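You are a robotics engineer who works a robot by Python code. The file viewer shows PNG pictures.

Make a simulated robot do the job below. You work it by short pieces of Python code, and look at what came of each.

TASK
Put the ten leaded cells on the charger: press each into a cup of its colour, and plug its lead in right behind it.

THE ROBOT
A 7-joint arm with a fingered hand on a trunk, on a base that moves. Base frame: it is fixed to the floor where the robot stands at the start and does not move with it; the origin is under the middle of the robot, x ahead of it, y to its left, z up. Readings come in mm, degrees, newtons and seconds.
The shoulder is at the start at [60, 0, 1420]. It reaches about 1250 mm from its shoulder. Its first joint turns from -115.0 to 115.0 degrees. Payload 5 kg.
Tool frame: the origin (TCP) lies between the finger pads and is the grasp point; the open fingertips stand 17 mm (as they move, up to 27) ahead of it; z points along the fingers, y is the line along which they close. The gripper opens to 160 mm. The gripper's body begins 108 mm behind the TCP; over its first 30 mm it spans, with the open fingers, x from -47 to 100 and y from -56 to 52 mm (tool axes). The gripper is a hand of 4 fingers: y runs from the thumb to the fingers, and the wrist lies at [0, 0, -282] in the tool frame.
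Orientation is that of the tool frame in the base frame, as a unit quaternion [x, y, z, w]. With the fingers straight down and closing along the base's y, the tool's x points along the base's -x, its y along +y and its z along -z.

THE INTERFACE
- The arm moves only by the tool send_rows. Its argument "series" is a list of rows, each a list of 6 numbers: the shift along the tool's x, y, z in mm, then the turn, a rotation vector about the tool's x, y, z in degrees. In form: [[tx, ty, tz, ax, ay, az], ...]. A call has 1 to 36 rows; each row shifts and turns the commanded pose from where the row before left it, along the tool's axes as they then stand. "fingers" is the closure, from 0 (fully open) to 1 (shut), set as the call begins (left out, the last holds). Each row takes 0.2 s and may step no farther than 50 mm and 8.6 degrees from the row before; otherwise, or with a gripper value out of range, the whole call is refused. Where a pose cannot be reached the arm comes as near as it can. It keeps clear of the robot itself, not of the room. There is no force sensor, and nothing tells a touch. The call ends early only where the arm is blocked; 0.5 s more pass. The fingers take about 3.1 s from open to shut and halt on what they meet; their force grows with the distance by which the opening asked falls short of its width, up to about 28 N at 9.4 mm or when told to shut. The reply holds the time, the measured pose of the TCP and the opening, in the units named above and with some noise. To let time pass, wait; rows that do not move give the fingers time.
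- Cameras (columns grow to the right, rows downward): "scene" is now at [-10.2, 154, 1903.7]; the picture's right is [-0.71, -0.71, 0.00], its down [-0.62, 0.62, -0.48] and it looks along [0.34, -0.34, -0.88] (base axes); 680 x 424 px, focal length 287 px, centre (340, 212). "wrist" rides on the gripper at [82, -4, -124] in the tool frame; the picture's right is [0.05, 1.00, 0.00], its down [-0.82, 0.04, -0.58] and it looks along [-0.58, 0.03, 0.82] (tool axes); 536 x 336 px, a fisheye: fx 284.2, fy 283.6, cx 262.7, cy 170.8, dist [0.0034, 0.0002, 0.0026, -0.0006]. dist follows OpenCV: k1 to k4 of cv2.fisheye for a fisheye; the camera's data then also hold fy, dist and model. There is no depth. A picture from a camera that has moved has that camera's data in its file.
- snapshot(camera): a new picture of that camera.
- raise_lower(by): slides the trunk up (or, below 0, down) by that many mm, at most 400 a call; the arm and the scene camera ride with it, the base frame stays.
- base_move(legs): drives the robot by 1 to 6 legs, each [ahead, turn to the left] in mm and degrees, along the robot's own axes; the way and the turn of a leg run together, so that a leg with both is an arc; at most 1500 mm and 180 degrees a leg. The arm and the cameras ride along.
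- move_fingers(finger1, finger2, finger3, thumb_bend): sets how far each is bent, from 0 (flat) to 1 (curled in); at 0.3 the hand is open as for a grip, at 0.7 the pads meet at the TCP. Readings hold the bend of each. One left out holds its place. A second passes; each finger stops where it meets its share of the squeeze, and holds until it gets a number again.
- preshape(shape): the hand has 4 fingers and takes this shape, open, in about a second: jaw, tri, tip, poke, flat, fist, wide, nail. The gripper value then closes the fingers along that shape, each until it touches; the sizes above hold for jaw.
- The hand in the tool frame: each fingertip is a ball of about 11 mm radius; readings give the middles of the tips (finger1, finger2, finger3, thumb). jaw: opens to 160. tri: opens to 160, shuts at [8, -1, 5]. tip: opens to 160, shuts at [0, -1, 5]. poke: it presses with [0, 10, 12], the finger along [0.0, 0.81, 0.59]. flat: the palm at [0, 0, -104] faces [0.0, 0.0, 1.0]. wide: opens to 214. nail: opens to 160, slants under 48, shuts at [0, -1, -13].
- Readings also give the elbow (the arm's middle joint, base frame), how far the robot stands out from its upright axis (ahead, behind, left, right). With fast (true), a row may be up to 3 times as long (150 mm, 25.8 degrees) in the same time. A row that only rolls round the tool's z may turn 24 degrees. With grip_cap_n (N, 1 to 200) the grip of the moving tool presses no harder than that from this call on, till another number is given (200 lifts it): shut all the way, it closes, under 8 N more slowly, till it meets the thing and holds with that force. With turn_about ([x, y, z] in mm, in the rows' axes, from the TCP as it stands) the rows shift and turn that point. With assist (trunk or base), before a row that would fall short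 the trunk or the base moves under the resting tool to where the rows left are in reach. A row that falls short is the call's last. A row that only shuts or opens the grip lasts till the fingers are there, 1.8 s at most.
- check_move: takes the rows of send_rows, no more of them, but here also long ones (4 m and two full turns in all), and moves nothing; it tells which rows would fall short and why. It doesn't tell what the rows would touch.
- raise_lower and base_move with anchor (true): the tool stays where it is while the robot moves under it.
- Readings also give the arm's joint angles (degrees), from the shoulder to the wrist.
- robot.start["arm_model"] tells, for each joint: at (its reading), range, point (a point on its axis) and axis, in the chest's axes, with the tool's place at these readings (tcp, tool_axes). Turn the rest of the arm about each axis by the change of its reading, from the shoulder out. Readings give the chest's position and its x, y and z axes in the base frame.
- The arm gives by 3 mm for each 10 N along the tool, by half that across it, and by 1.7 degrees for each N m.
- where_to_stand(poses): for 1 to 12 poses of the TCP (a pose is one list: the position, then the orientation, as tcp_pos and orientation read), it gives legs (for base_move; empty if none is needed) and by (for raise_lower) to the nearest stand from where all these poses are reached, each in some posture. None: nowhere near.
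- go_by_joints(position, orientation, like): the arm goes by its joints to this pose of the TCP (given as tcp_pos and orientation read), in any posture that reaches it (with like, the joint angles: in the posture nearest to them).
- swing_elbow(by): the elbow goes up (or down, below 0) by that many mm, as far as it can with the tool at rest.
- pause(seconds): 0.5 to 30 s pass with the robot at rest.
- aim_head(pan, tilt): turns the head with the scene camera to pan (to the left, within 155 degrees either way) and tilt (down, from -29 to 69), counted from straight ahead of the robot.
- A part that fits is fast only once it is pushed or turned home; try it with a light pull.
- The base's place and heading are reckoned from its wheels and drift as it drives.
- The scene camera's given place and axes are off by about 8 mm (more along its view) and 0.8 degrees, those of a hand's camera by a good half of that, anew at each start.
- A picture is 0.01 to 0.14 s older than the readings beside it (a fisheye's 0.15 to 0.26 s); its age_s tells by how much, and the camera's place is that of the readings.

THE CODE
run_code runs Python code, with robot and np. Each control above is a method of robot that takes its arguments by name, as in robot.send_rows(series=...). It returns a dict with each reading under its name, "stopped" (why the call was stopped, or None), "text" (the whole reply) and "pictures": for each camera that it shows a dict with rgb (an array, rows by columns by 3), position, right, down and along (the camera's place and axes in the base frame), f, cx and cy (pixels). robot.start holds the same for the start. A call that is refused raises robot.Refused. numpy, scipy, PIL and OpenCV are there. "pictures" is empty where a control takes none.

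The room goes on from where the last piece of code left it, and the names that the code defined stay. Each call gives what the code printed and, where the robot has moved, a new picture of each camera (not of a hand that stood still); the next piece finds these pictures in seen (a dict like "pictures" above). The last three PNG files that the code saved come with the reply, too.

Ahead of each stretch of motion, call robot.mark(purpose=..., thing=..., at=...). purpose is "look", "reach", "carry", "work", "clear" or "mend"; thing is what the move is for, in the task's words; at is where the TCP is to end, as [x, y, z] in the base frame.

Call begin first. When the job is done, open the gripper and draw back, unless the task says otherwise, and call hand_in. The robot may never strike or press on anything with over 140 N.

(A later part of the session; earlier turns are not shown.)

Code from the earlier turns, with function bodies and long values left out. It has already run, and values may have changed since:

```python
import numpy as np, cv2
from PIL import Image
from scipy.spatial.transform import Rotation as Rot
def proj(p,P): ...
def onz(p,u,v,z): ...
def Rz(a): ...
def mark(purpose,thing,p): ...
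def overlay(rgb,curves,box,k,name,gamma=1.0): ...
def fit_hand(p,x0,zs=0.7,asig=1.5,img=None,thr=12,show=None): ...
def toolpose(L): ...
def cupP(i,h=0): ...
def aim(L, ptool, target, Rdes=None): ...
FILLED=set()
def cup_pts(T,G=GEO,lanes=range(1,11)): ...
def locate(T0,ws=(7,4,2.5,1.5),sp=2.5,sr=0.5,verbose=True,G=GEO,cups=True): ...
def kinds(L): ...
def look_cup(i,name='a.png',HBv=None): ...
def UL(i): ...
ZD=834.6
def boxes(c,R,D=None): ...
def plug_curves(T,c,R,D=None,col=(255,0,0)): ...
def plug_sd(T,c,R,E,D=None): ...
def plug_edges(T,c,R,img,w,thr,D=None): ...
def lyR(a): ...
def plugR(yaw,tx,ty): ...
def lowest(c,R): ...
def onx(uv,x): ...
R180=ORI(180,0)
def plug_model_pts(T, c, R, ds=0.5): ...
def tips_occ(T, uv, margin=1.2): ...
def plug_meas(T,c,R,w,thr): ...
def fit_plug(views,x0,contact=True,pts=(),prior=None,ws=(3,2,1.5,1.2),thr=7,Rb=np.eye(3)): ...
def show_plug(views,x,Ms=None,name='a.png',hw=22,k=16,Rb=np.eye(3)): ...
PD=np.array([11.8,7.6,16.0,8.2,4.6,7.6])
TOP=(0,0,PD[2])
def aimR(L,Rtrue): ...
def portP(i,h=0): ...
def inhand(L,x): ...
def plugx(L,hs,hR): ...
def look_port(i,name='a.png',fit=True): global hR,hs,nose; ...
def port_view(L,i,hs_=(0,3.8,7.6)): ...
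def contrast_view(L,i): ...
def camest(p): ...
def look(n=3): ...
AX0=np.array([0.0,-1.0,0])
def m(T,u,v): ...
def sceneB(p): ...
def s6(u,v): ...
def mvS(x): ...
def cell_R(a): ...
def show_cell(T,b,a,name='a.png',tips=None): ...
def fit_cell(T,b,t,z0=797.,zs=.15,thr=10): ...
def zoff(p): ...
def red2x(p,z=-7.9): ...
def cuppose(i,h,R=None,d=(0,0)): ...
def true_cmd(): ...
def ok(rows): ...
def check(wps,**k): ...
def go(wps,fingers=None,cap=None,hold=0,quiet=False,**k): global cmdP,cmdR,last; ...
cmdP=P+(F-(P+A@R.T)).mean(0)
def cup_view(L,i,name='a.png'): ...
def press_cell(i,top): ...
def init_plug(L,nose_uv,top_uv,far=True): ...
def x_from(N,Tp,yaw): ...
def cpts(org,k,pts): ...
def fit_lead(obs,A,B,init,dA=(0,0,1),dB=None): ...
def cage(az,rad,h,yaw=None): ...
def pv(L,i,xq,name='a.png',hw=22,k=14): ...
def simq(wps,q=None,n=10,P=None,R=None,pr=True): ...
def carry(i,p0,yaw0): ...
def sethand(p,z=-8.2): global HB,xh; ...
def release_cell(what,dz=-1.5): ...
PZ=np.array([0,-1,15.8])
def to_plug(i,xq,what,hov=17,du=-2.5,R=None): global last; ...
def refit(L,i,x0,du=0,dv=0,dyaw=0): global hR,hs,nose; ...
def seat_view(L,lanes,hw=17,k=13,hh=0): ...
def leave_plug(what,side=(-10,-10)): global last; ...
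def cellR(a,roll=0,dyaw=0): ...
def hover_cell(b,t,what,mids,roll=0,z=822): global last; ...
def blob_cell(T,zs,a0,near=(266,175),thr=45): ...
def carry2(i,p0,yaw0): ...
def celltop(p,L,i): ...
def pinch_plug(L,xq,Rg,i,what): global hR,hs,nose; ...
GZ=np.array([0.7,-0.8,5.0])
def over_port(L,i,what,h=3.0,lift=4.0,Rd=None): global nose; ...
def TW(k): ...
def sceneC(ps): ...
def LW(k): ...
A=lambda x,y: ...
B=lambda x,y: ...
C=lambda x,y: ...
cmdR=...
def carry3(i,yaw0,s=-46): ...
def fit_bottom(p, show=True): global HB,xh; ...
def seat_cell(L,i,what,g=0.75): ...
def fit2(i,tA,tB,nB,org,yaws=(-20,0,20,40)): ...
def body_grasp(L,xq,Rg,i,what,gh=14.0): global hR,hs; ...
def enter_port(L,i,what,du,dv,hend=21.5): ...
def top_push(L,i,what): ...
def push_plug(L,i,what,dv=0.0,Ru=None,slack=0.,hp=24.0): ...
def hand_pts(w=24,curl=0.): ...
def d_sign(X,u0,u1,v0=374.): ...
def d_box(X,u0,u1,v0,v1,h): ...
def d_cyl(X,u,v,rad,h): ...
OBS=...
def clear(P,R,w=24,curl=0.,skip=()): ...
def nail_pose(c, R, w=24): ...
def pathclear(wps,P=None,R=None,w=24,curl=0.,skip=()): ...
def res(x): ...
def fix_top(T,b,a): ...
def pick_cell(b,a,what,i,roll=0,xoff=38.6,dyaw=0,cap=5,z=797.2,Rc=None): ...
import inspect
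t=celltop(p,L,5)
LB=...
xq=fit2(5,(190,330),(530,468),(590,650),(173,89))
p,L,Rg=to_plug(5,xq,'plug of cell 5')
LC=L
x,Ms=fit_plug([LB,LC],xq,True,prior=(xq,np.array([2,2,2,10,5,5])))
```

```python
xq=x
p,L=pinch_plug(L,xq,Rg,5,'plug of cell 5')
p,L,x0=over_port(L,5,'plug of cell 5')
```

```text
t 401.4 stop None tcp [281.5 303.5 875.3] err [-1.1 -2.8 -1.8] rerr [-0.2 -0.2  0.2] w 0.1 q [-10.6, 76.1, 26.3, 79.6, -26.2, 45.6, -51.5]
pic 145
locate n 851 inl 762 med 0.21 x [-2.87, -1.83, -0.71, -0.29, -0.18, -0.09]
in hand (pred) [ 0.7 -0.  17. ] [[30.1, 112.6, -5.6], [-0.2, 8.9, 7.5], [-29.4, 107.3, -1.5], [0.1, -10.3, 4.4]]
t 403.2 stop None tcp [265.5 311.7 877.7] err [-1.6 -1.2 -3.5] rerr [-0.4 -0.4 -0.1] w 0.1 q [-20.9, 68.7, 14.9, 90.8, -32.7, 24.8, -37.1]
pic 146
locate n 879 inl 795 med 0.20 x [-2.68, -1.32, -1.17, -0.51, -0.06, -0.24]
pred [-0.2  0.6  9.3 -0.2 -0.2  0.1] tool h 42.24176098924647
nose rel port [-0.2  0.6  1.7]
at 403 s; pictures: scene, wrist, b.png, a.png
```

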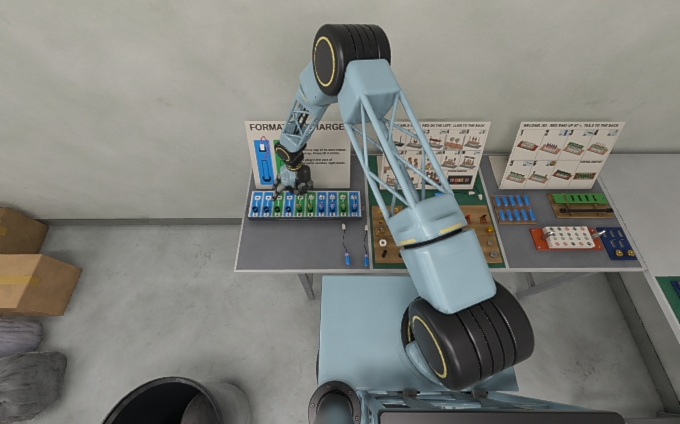

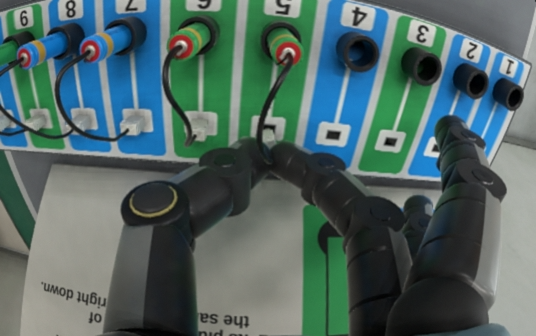

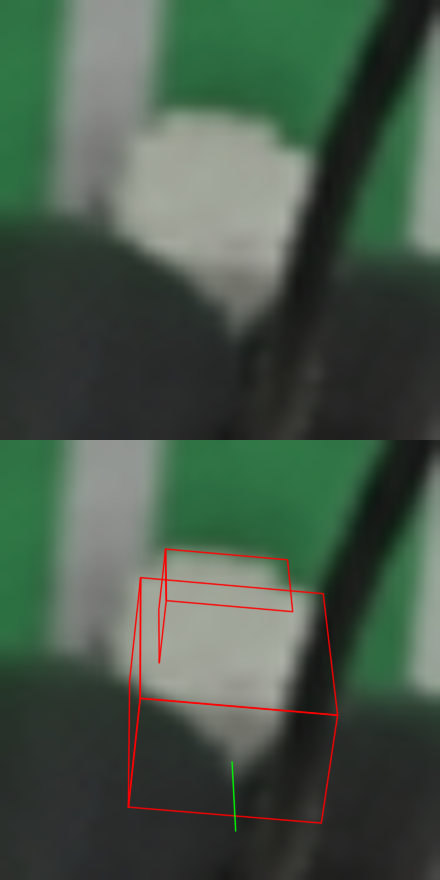

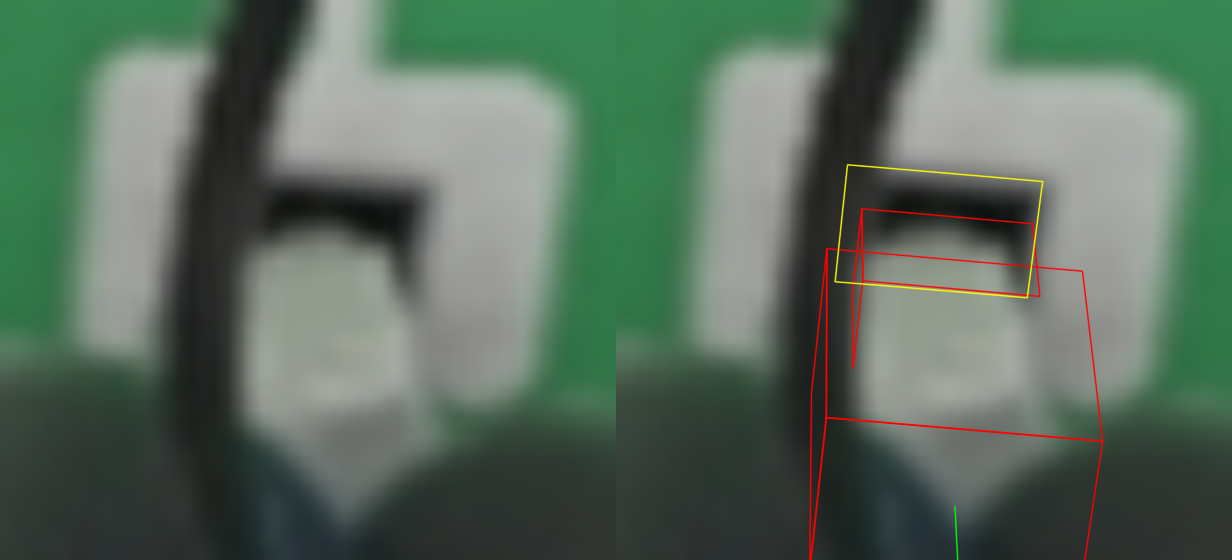

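```python
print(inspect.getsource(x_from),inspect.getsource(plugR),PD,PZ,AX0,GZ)
res=[]
for du,dv,dy in[(1.5,1,0),(1.5,1,15),(2,1,25),(2,1.5,-15)]:
    Rp=plugR(*x0[3:]);Tp=x0[:3]+Rp[:,2]*16;N=x0[:3]-Rp[:,2]*7.6+[du,dv,0]
    x1=x_from(N,Tp+[du*.3,dv*.15,0],x0[3]+dy)
    x,Ms=fit_plug([L],x1,False,prior=(x1,np.array([1.5,1.5,.25,10,4,4])),ws=(2,1.5,1.2));res.append(pv(L,5,x,None,k=11))
g=np.clip((L['rgb'].astype(float)-70)*2.2,0,255).astype(np.uint8)
Image.fromarray(np.vstack([np.hstack([res[0][:,484:],res[1][:,484:]]),np.hstack([res[2][:,484:],res[3][:,484:]])])).save('a.png')
u,v=proj(L,portP(5,4)).astype(int);overlay(g,[],(u-22,v-18,u+22,v+22),22,'b.png')
```

```text
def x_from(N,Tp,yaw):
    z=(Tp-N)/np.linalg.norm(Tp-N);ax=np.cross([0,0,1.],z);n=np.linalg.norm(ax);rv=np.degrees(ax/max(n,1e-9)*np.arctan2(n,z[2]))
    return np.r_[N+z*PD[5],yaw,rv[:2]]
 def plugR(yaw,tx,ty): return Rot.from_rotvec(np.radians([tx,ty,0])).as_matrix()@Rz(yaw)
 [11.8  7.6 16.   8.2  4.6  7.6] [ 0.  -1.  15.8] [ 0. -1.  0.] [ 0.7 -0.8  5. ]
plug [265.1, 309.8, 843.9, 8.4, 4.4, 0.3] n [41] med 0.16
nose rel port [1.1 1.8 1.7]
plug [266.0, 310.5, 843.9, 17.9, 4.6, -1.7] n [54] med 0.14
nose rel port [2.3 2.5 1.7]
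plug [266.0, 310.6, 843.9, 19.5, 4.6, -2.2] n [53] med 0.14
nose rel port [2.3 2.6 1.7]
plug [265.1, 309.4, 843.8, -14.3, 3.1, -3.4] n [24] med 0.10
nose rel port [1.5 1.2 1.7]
at 403 s; pictures: a.png, b.png
```

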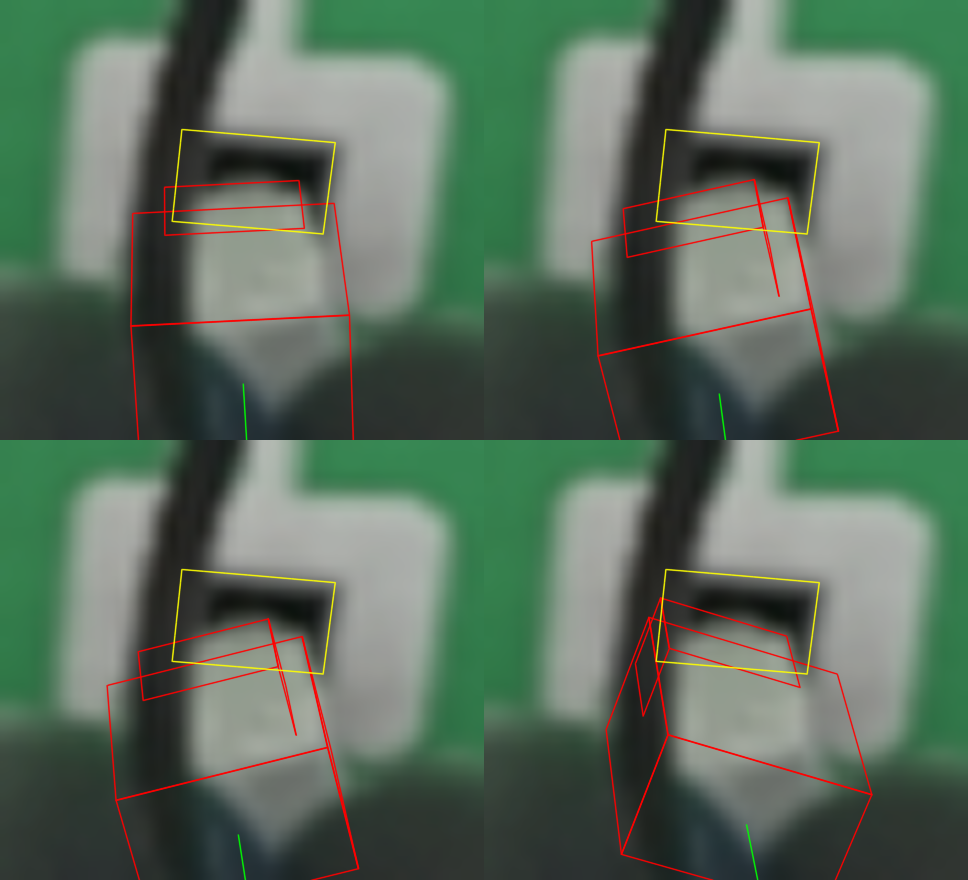

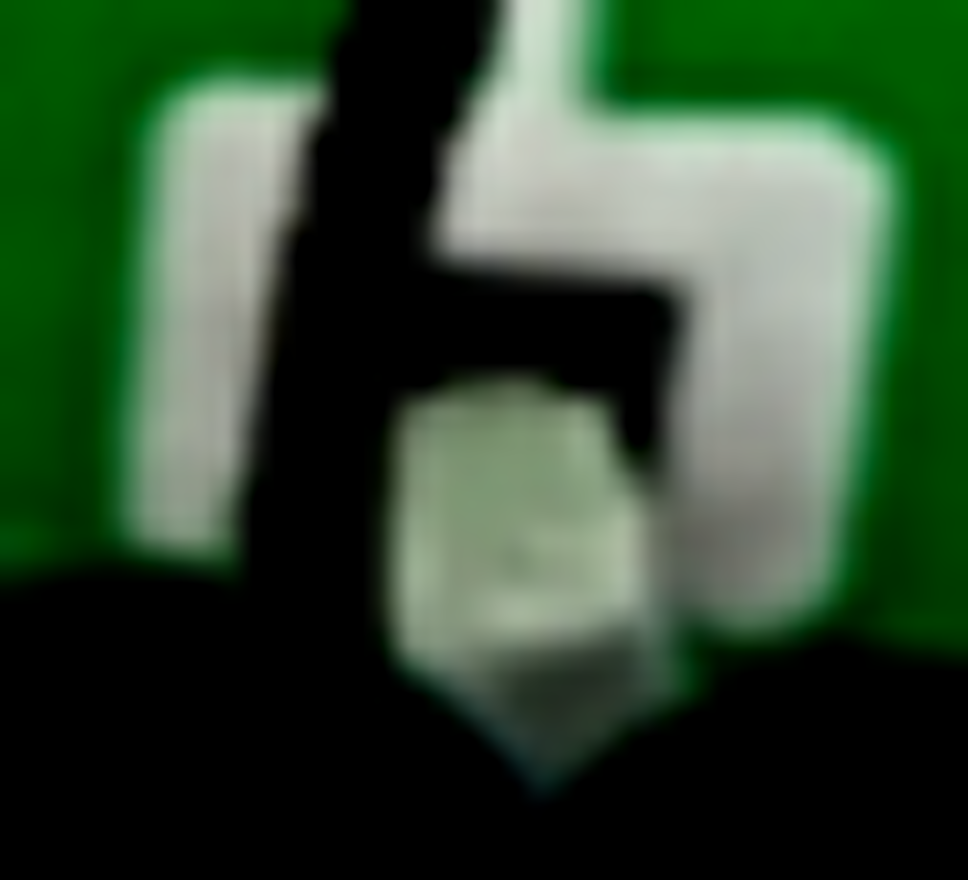

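```python
x=np.array([265.9,310.4,843.9,18,4.6,-1.7]);hs,hR=inhand(L,x);nose=hs-hR[:,2]*PD[5]
Rd=Rz(-12)@Rot.from_rotvec(np.radians([-2.5,0,0])).as_matrix()@cmdR
w=aim(L,nose,portP(5,2.0),Rd)
print(w[0]-cmdP)
go([w+(2,)],hold=2,rstep=5)
p,L=look(5);x0=plugx(L,hs,hR);print(x0-np.r_[portP(5),0,0,0],toolpose(L)[0][2]-ZD)
res=[]
for dy in(0,10):
    x1=x0+[0,0,0,dy,0,0]
    x,Ms=fit_plug([L],x1,False,prior=(x1,np.array([1.5,1.5,.25,10,4,4])),ws=(2,1.5,1.2));res.append(pv(L,5,x,None,k=13))
Image.fromarray(np.vstack(res)).save('a.png')
```

```text
[-2.  -0.2  0.3]
t 404.5 stop None tcp [264.2 311.7 877.7] err [-1.  -1.  -3.8] rerr [-0.3 -0.3 -0. ] w 0.1 q [-20.3, 69.3, 15.2, 89.1, -27.3, 26.8, -30.8]
pic 147
locate n 954 inl 890 med 0.20 x [-2.94, -1.66, -0.78, -0.4, -0.07, -0.23]
[ 0.1  0.3  9.3  6.   1.8 -2.2] 42.26461123932563
plug [264.1, 308.6, 843.9, 14.3, 2.3, -6.4] n [80] med 0.14
nose rel port [0.9 0.3 1.8]
plug [263.9, 308.6, 843.9, 19.4, 0.3, 1.5] n [67] med 0.16
nose rel port [-0.3  0.   1.7]
at 404 s; pictures: scene, wrist, a.png
```

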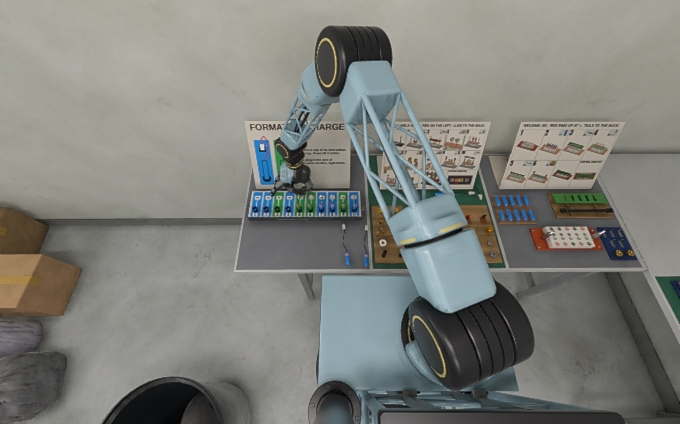

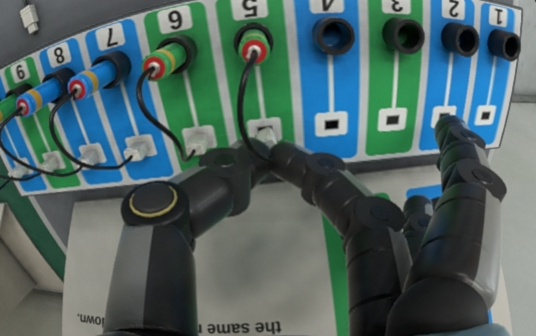

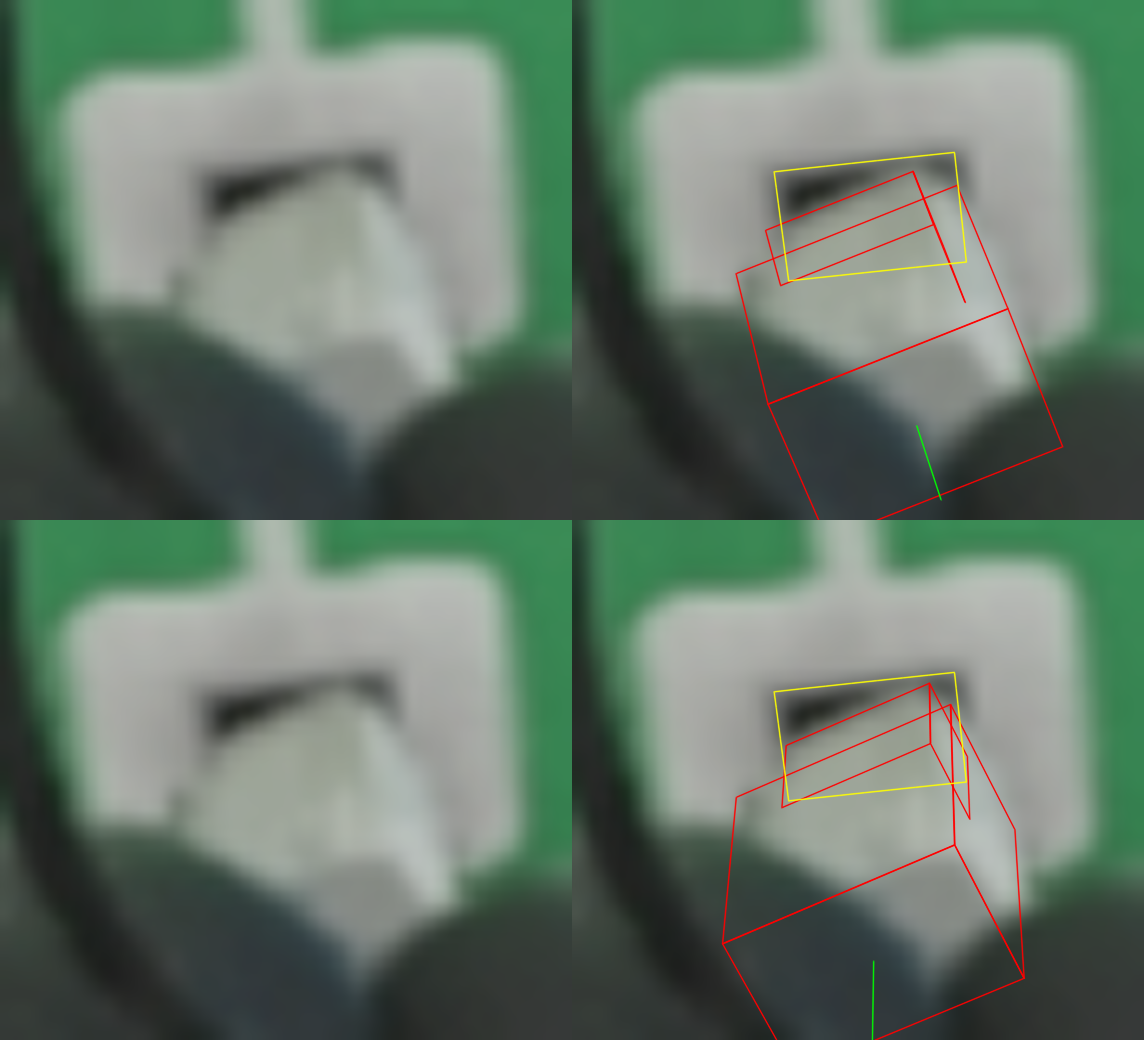

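```python
mark('work','plug of cell 5 into port 5',cmdP+[0,0,-6])
go([(cmdP+[0,-0.1,-6.0],cmdR,1.5)],hold=2)
p,L=look(5);print(toolpose(L)[0]-portP(5),p['tips'])
x1=x+[0,0,-5,-15,0,0]
pv(L,5,x1,'a.png',k=15)
```

```text
t 405.9 stop None tcp [264.9 313.3 875.4] err [-0.3  0.7 -0.1] rerr [-0.4 -0.2 -0. ] w 0.1 q [-20.4, 69.6, 15.0, 88.9, -27.4, 26.7, -30.9]
pic 148
locate n 950 inl 864 med 0.20 x [-3.31, -1.54, -0.45, -0.35, -0.08, -0.15]
[-1.2  1.9 39.5] [[30.2, 105.6, -0.3], [-0.2, 8.9, 7.5], [-29.8, 105.4, -1.1], [0.1, -10.3, 4.4]]
nose rel port [-0.3  0.  -3.3]
at 406 s; pictures: scene, wrist, a.png
```

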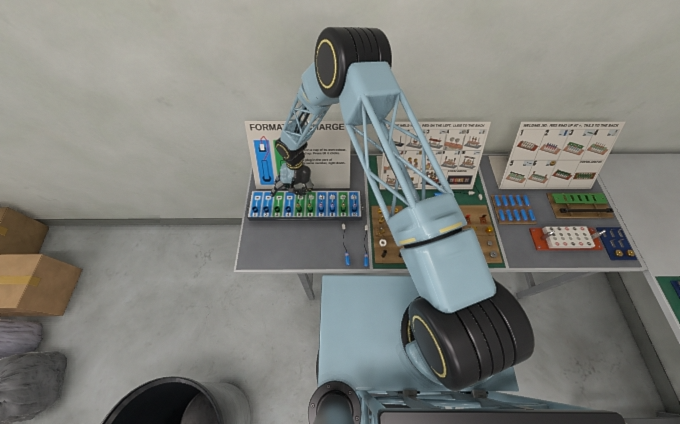

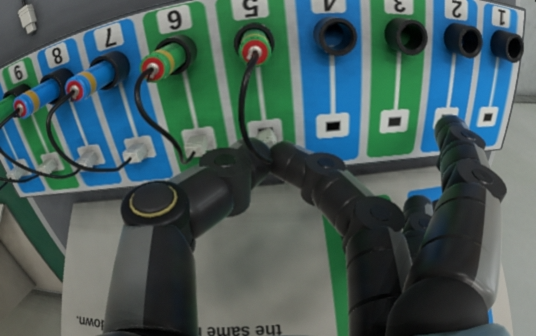

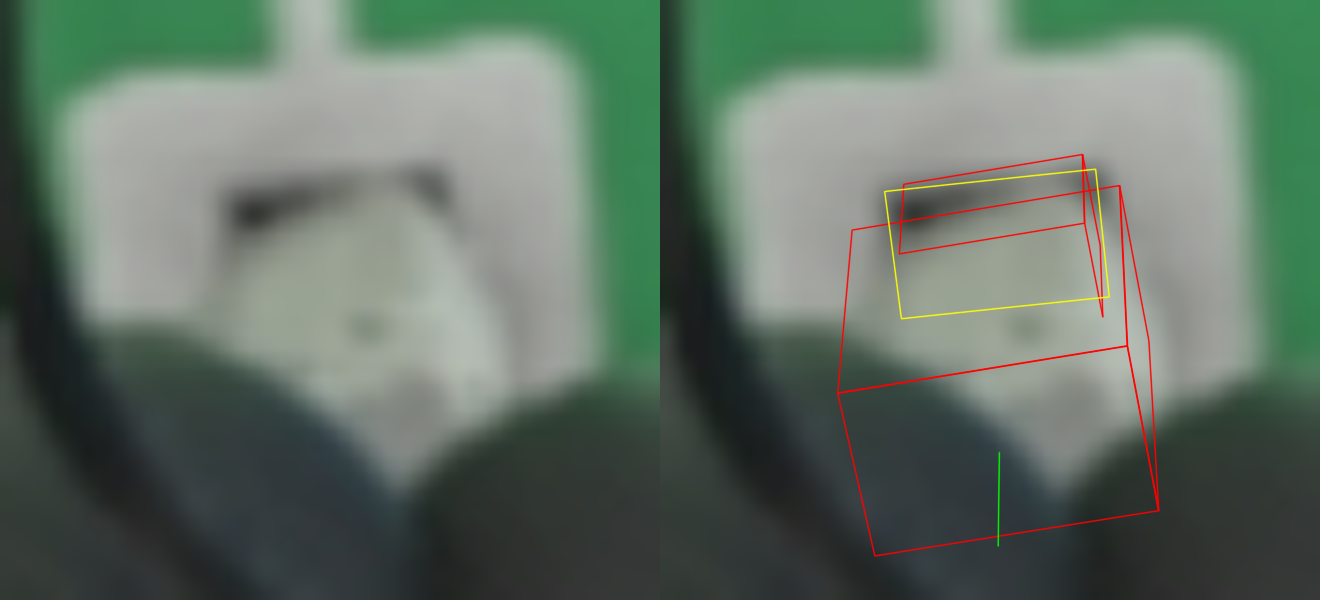

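```python
xq=np.r_[portP(5,7.4)+[-0.3,0.5,0],19,-3,0]
Rg=plugR(19,-3,0)@R180
w=aim(L,GZ,xq[:3]+plugR(*xq[3:])[:,2]*14,aimR(L,Rg))
mark('mend','plug of cell 5',w[0])
go([(cmdP+[0,0,2.5],cmdR,3)],fingers=0.88,cap=200,hold=2,quiet=True)
go([(w[0]+[0,0,15],w[1],5)],hold=2)
p,L=look(5);print(toolpose(L)[0]-portP(5),p['tips'])
x,Ms=fit_plug([L],xq,True,prior=(xq,np.array([2,2,1,10,6,6])));show_plug([L],x,Ms,'a.png',k=13);print(x-np.r_[portP(5),0,0,0])
```

```text
t 408.3 stop None tcp [262.6 312.2 873.9] err [-2.5 -0.4 -3.5] rerr [-0.4 -0.1  0.2] w 19.9 q [-17.4, 70.9, 20.0, 88.2, -37.3, 30.2, -51.9]
pic 149
locate n 722 inl 656 med 0.21 x [-2.29, -2.55, 0.37, -0.42, 0.14, 0.01]
[-2.   0.9 38.9] [[30.3, 124.4, -15.6], [-0.4, 20.2, 6.3], [-30.1, 124.3, -14.6], [-0.1, -22.7, 4.5]]
plug [265.7, 309.3, 842.4, 6.7, 2.7, -0.6] n [64] med 0.11
[ 1.7  0.7  7.8  6.7  2.7 -0.6]
at 408 s; pictures: scene, wrist, a.png
```

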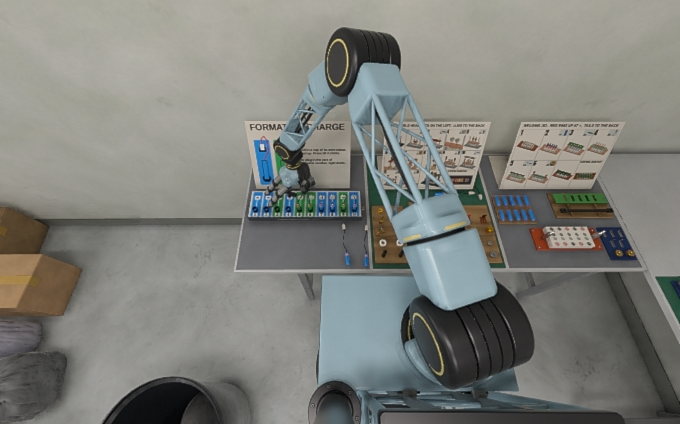

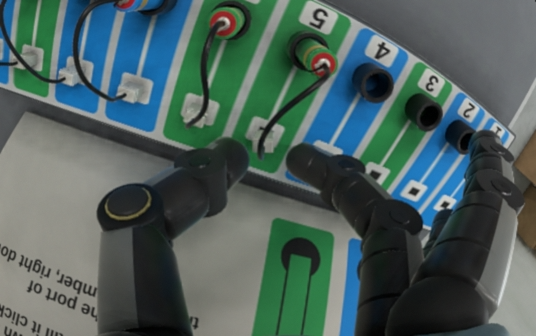

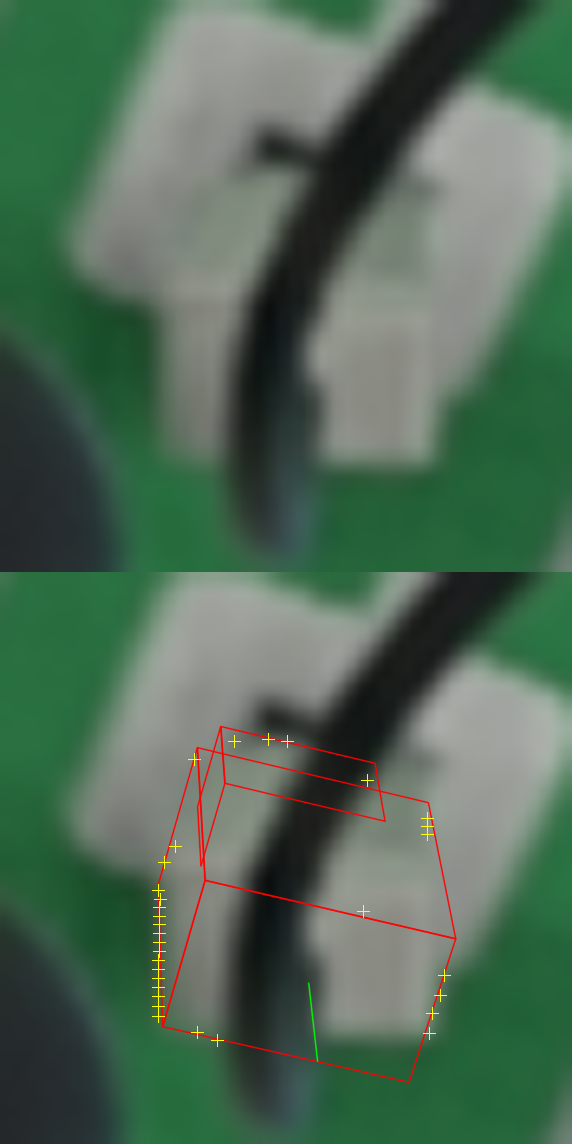

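```python
u,v=proj(L,x[:3]+plugR(*x[3:])[:,2]*4).astype(int)
tc=cpts((u-22,v-22),13,[(300,384)])[0]
Tp=onz(L,*tc,ZD+23.3);print(Tp-portP(5))
x1=x_from(portP(5,-0.3)+[0,0.3,0],Tp,20)
x,Ms=fit_plug([L],x1,False,pts=[(L,tc,TOP)],prior=(x1,np.array([1,1,.5,4,4,4])),ws=(1.5,1.2));show_plug([L],x,Ms,'a.png',k=13);print(x-np.r_[portP(5),0,0,0])
```

```text
[ 2.3 -1.  23.3]
plug [265.2, 308.8, 842.1, 20.0, 3.6, 5.3] n [71] med 0.13
[ 1.2  0.2  7.5 20.   3.6  5.3]
at 408 s; pictures: a.png
```

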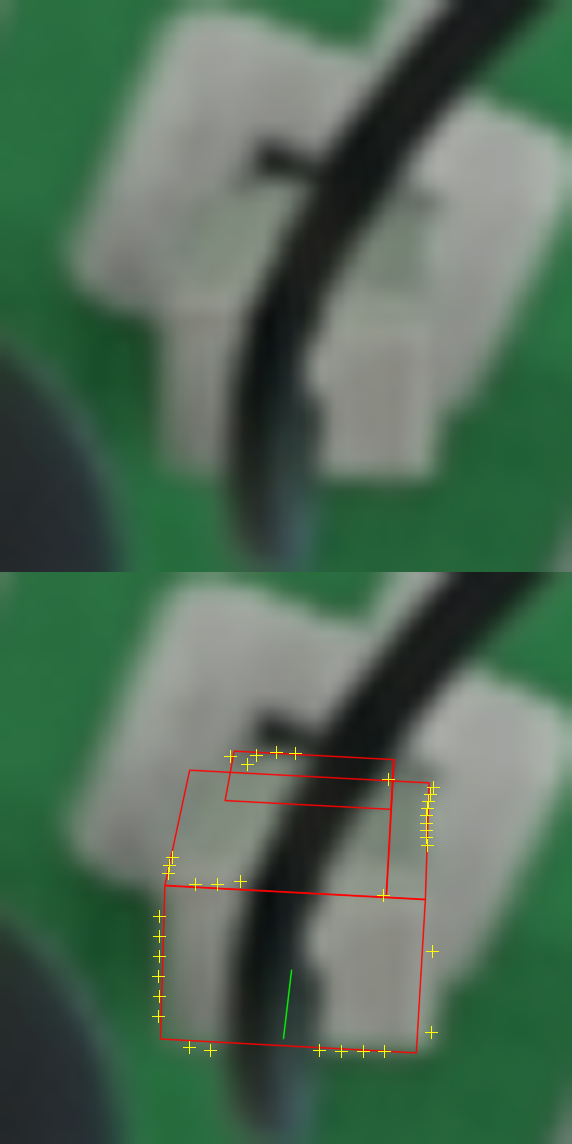

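```python
x=x+[-0.2,0,0,1,0,-1]
Rg=plugR(21,2,2)@R180
p,L=body_grasp(L,x,Rg,5,'plug of cell 5')
p,L,x0=over_port(L,5,'plug of cell 5',h=2.5,lift=3)
```

```text
t 411.5 stop None tcp [266.6 309.1 861.9] err [-1.7 -2.  -3. ] rerr [-0.3 -0.1  0.1] w 7.5 q [-20.6, 69.7, 15.0, 92.3, -40.8, 20.7, -47.9]
pic 150
locate n 544 inl 468 med 0.29 x [-2.79, -1.9, -1.21, -0.45, -0.02, -0.11]
[[30.1, 101.1, 1.4], [0.4, 13.6, 7.0], [-30.0, 97.7, 2.6], [0.4, -15.9, 3.8]] [ 1.1 -0.6 26.2]
plug [265.4, 308.7, 842.5, 20.1, 4.0, 3.1] n [43] med 0.14
[ 0.2 -0.8 18.4] [[0.01, -1.0, 0.04], [-1.0, -0.01, -0.01], [0.01, -0.04, -1.0]]
t 413.1 stop None tcp [264.8 311.4 863.9] err [-1.4 -1.4 -3.2] rerr [-0.1 -0.1  0.2] w 7.5 q [-21.0, 70.8, 15.1, 88.1, -31.4, 27.3, -37.1]
pic 151
locate n 830 inl 752 med 0.21 x [-2.68, -2.14, -1.32, -0.23, 0.13, 0.04]
pred [0.6 0.3 9.5 0.1 0.2 0.2] tool h 27.804006961619393
nose rel port [0.6 0.3 1.9]
at 413 s; pictures: scene, wrist, b.png, a.png
```

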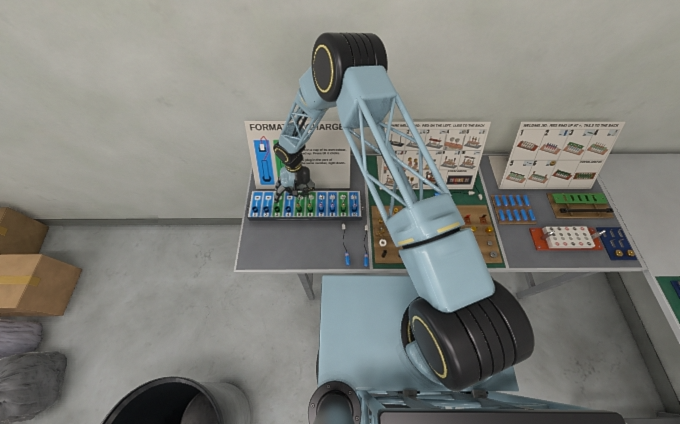

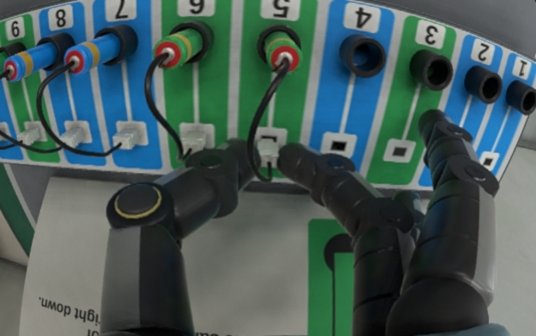

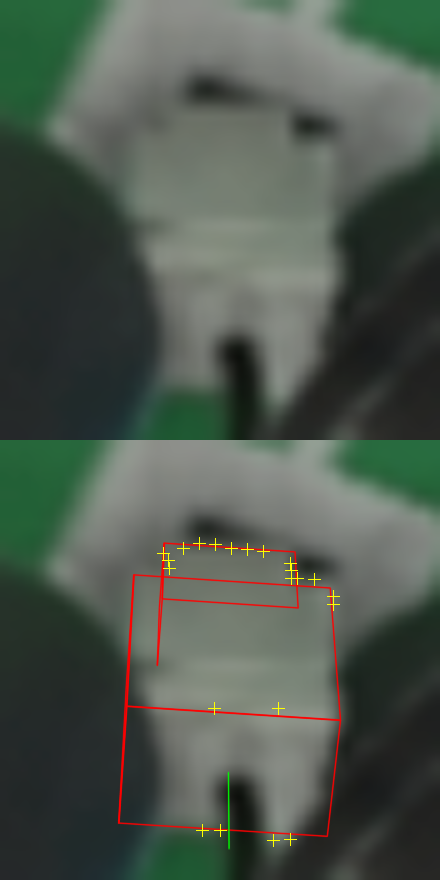

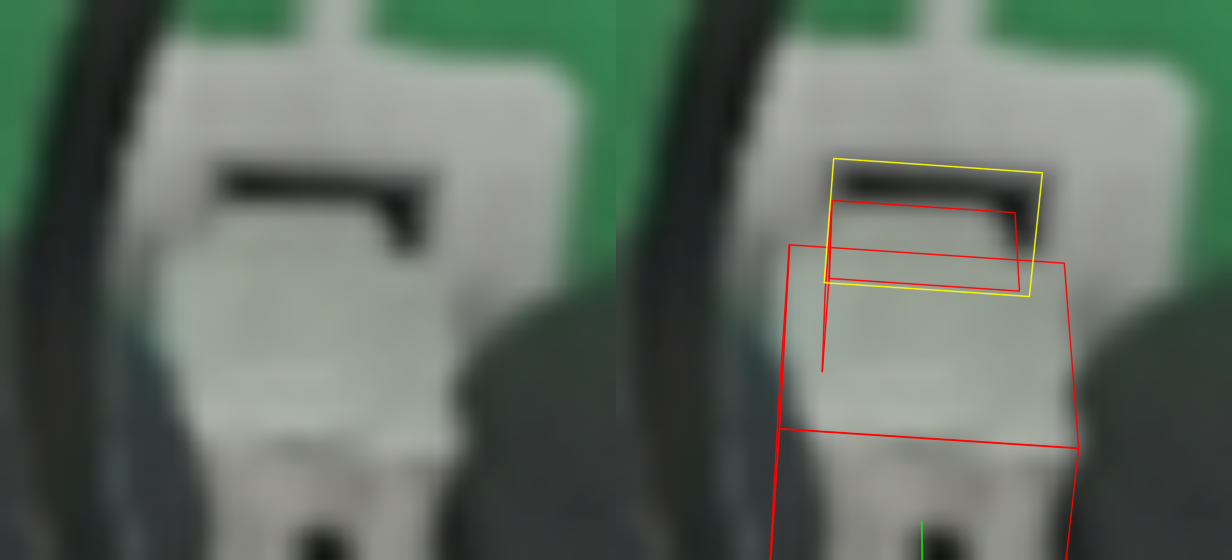

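```python
p,L=enter_port(L,5,'plug of cell 5 into port 5',-0.8,-0.3)
```

```text
t 414.4 stop None tcp [264.  311.6 857. ] err [-1.4 -0.9 -2.3] rerr [-0.   0.1  0.2] w 8.0 q [-21.3, 71.4, 14.9, 87.7, -31.4, 27.0, -37.0]
pic 152
locate n 788 inl 706 med 0.21 x [-2.7, -2.4, -0.36, -0.12, 0.18, 0.01]
[-1.9  0.5 22.9]
at 414 s; pictures: scene, wrist, a.png
```

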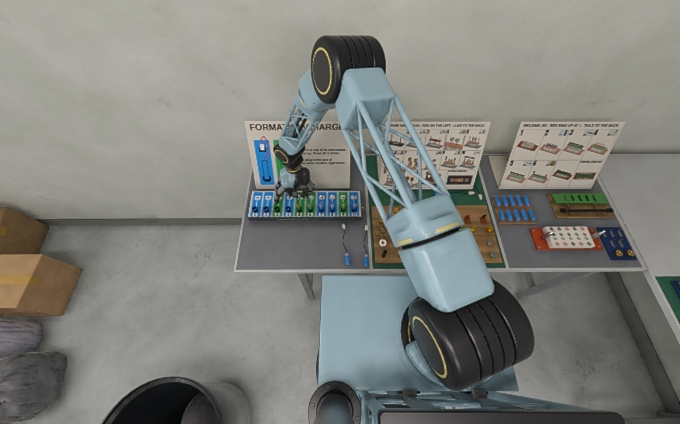

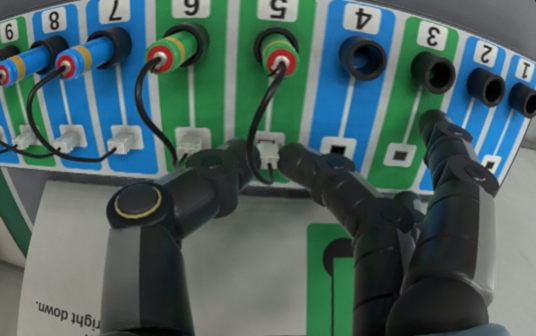

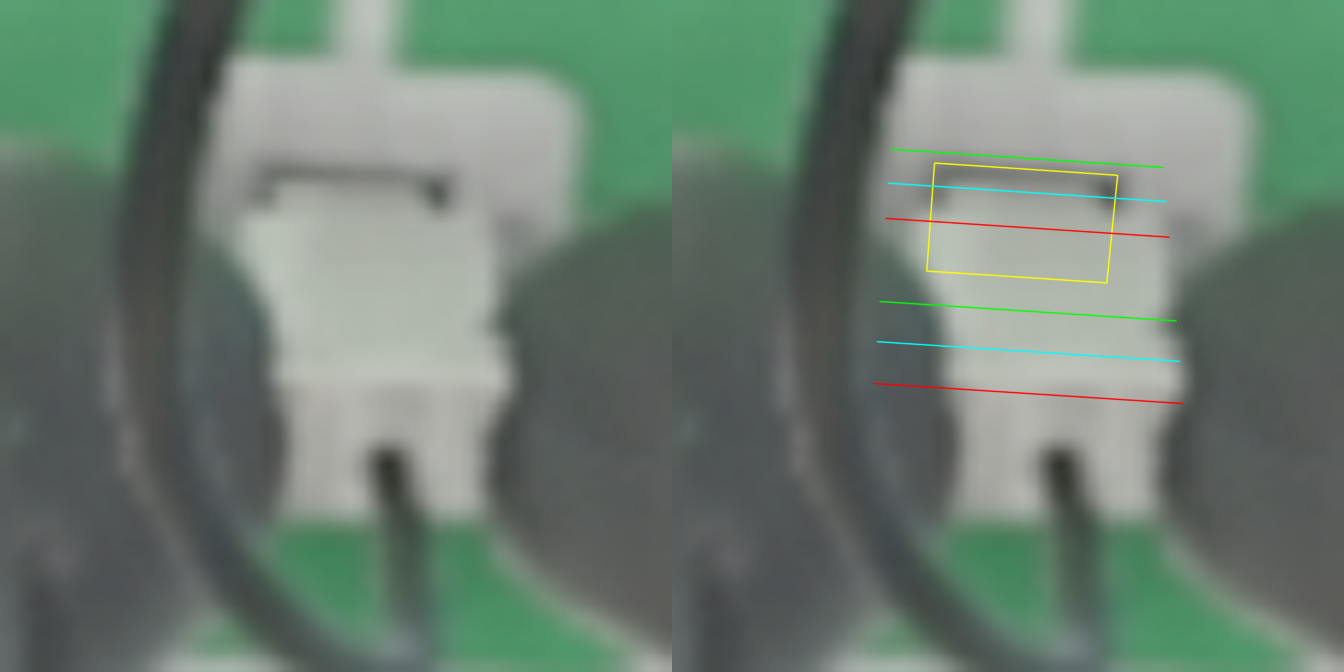

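```python
p,L=top_push(L,5,'plug of cell 5 into port 5')
p,L=push_plug(L,5,'plug of cell 5 into port 5',0.0,hp=23)
```

```text
pic 153
locate n 895 inl 818 med 0.21 x [-3.37, -1.06, -0.57, -0.36, -0.08, -0.16]
[-0.5  0.2 37.2] [[30.2, 111.0, -3.7], [-0.4, 13.5, 6.4], [-30.7, 112.3, -4.7], [-0.3, -8.7, 5.0]]
t 421.5 stop None tcp [265.6 310.9 865.5] err [-0.6 -0.6  3.2] rerr [-0.1 -0.2  0.1] w 0.0 q [-22.7, 70.0, 13.0, 89.6, -31.6, 24.5, -34.5]
pic 154
locate n 845 inl 768 med 0.21 x [-2.76, -2.12, -1.12, -0.26, -0.0, -0.18]
pushed [-0.3  0.2 29. ] [-0.4, 13.5, 6.4] [-0.5, -10.2, 3.8]
t 423.2 stop None tcp [264.8 310.4 869. ] err [-1.5 -1.1 -4.2] rerr [-0.2 -0.3  0.1] w 0.0 q [-22.6, 69.4, 13.2, 90.0, -31.5, 24.7, -34.6]
pic 155
locate n 861 inl 776 med 0.20 x [-2.23, -1.48, -1.97, -0.41, -0.11, -0.16]
pulled [ 0.   0.6 32.4]
at 423 s; pictures: scene, wrist, c.png, a.png, b.png
```

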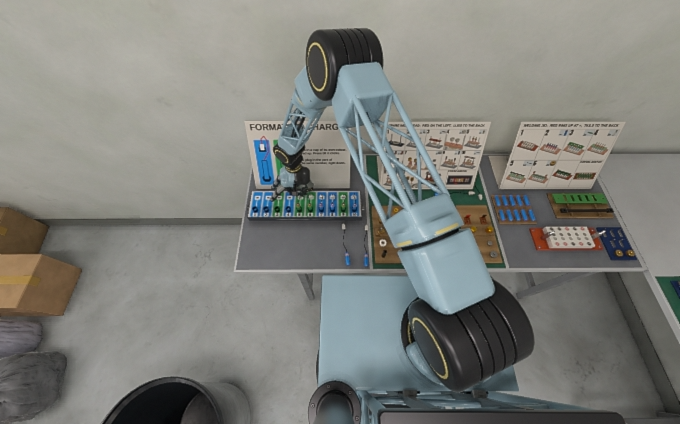

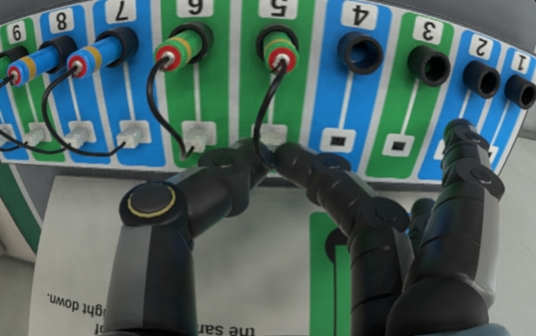

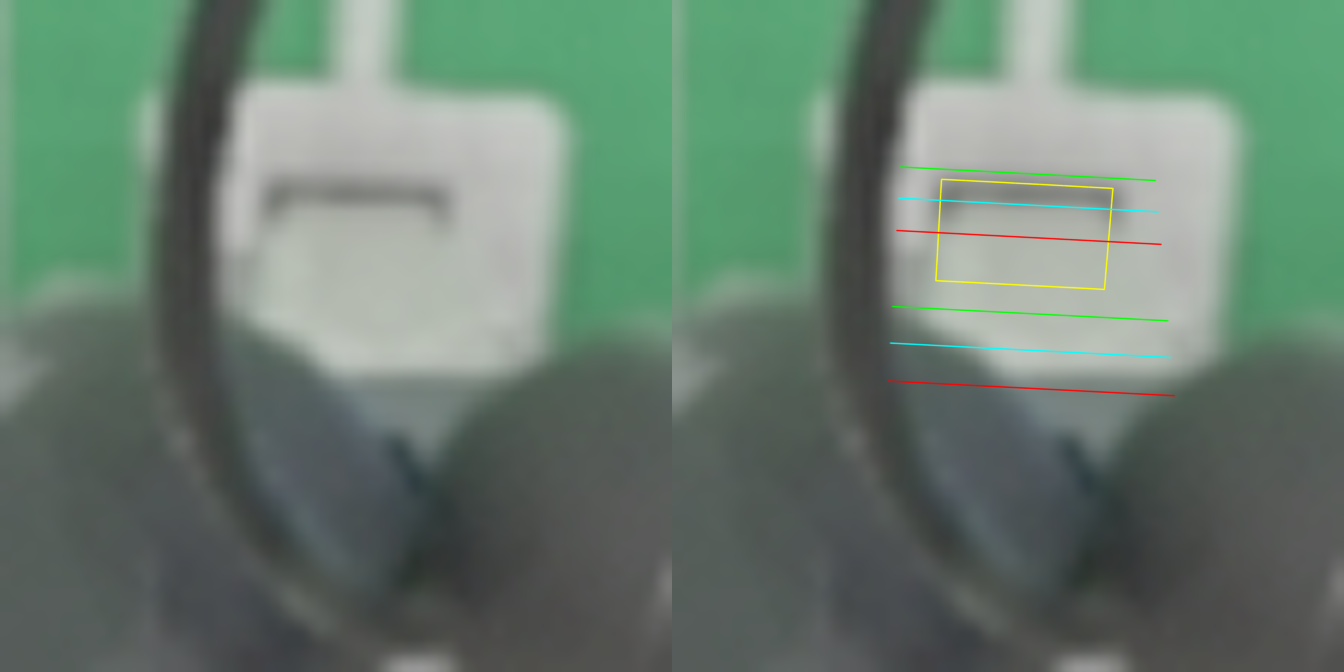

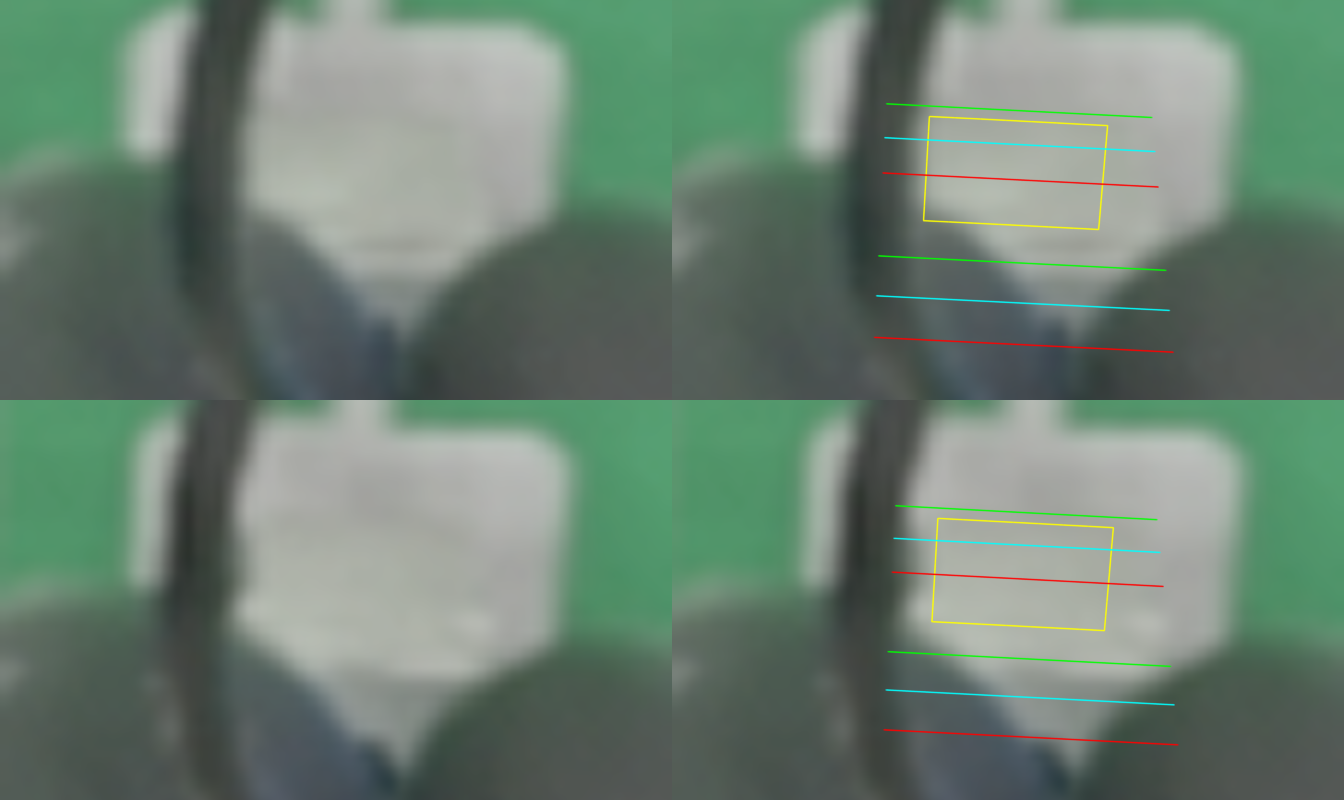

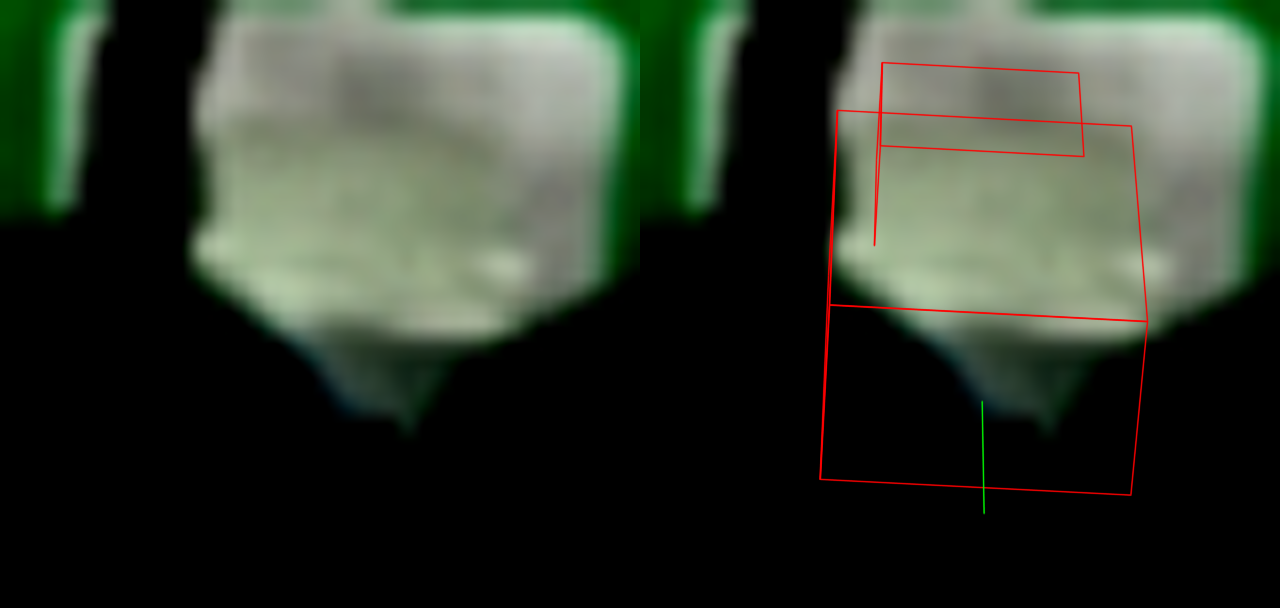

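```python
print(OBS)
Image.fromarray(seat_view(L,[5,6,7,8])).save('a.png')
```

```text
{'sign1': <function <lambda> at 0x7f2095f9a700>, 'sign2': <function <lambda> at 0x7f2095f9b100>, 'sign3': <function <lambda> at 0x7f2095f98b80>, 'charger': <function <lambda> at 0x7f2095f9aa20>, 'cells': <function <lambda> at 0x7f2095f9aca0>, 'board1': <function <lambda> at 0x7f2095f9a8e0>, 'board2': <function <lambda> at 0x7f2095f9b4c0>, 'orange': <function <lambda> at 0x7f2095f9ac00>, 'bar': <function <lambda> at 0x7f2095f980e0>, 'board3': <function <lambda> at 0x7f2095f99940>, 'cellboard': <function <lambda> at 0x7f2095f9bb00>, 'plate': <function <lambda> at 0x7f2095f993a0>, 'clamp': <function <lambda> at 0x7f2095f9a340>, 'block1': <function <lambda> at 0x7f2095f9b380>, 'block3': <function <lambda> at 0x7f2095f98720>, 'cupL': <function <lambda> at 0x7f209618a660>, 'cupR': <function <lambda> at 0x7f209618a2a0>, 'pinL': <function <lambda> at 0x7f209618ba60>, 'pinR': <function <lambda> at 0x7f209618a020>, 'bpL': <function <lambda> at 0x7f209618b060>, 'bpR': <function <lambda> at 0x7f209618ad40>, 'ringL': <function <lambda> at 0x7f2096189260>, 'ringR': <function <lambda> at 0x7f2096189e40>, 'tubeL': <function <lambda> at 0x7f209618b2e0>, 'tubeR': <function <lambda> at 0x7f2096188720>, 'rodL': <function <lambda> at 0x7f20961894e0>, 'rodR': <function <lambda> at 0x7f2096188ea0>, 'lugL': <function <lambda> at 0x7f209618a0c0>, 'lugR': <function <lambda> at 0x7f2096188f40>, 'knobL': <function <lambda> at 0x7f2096188540>, 'knobR': <function <lambda> at 0x7f2096189800>}
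at 423 s; pictures: a.png
```

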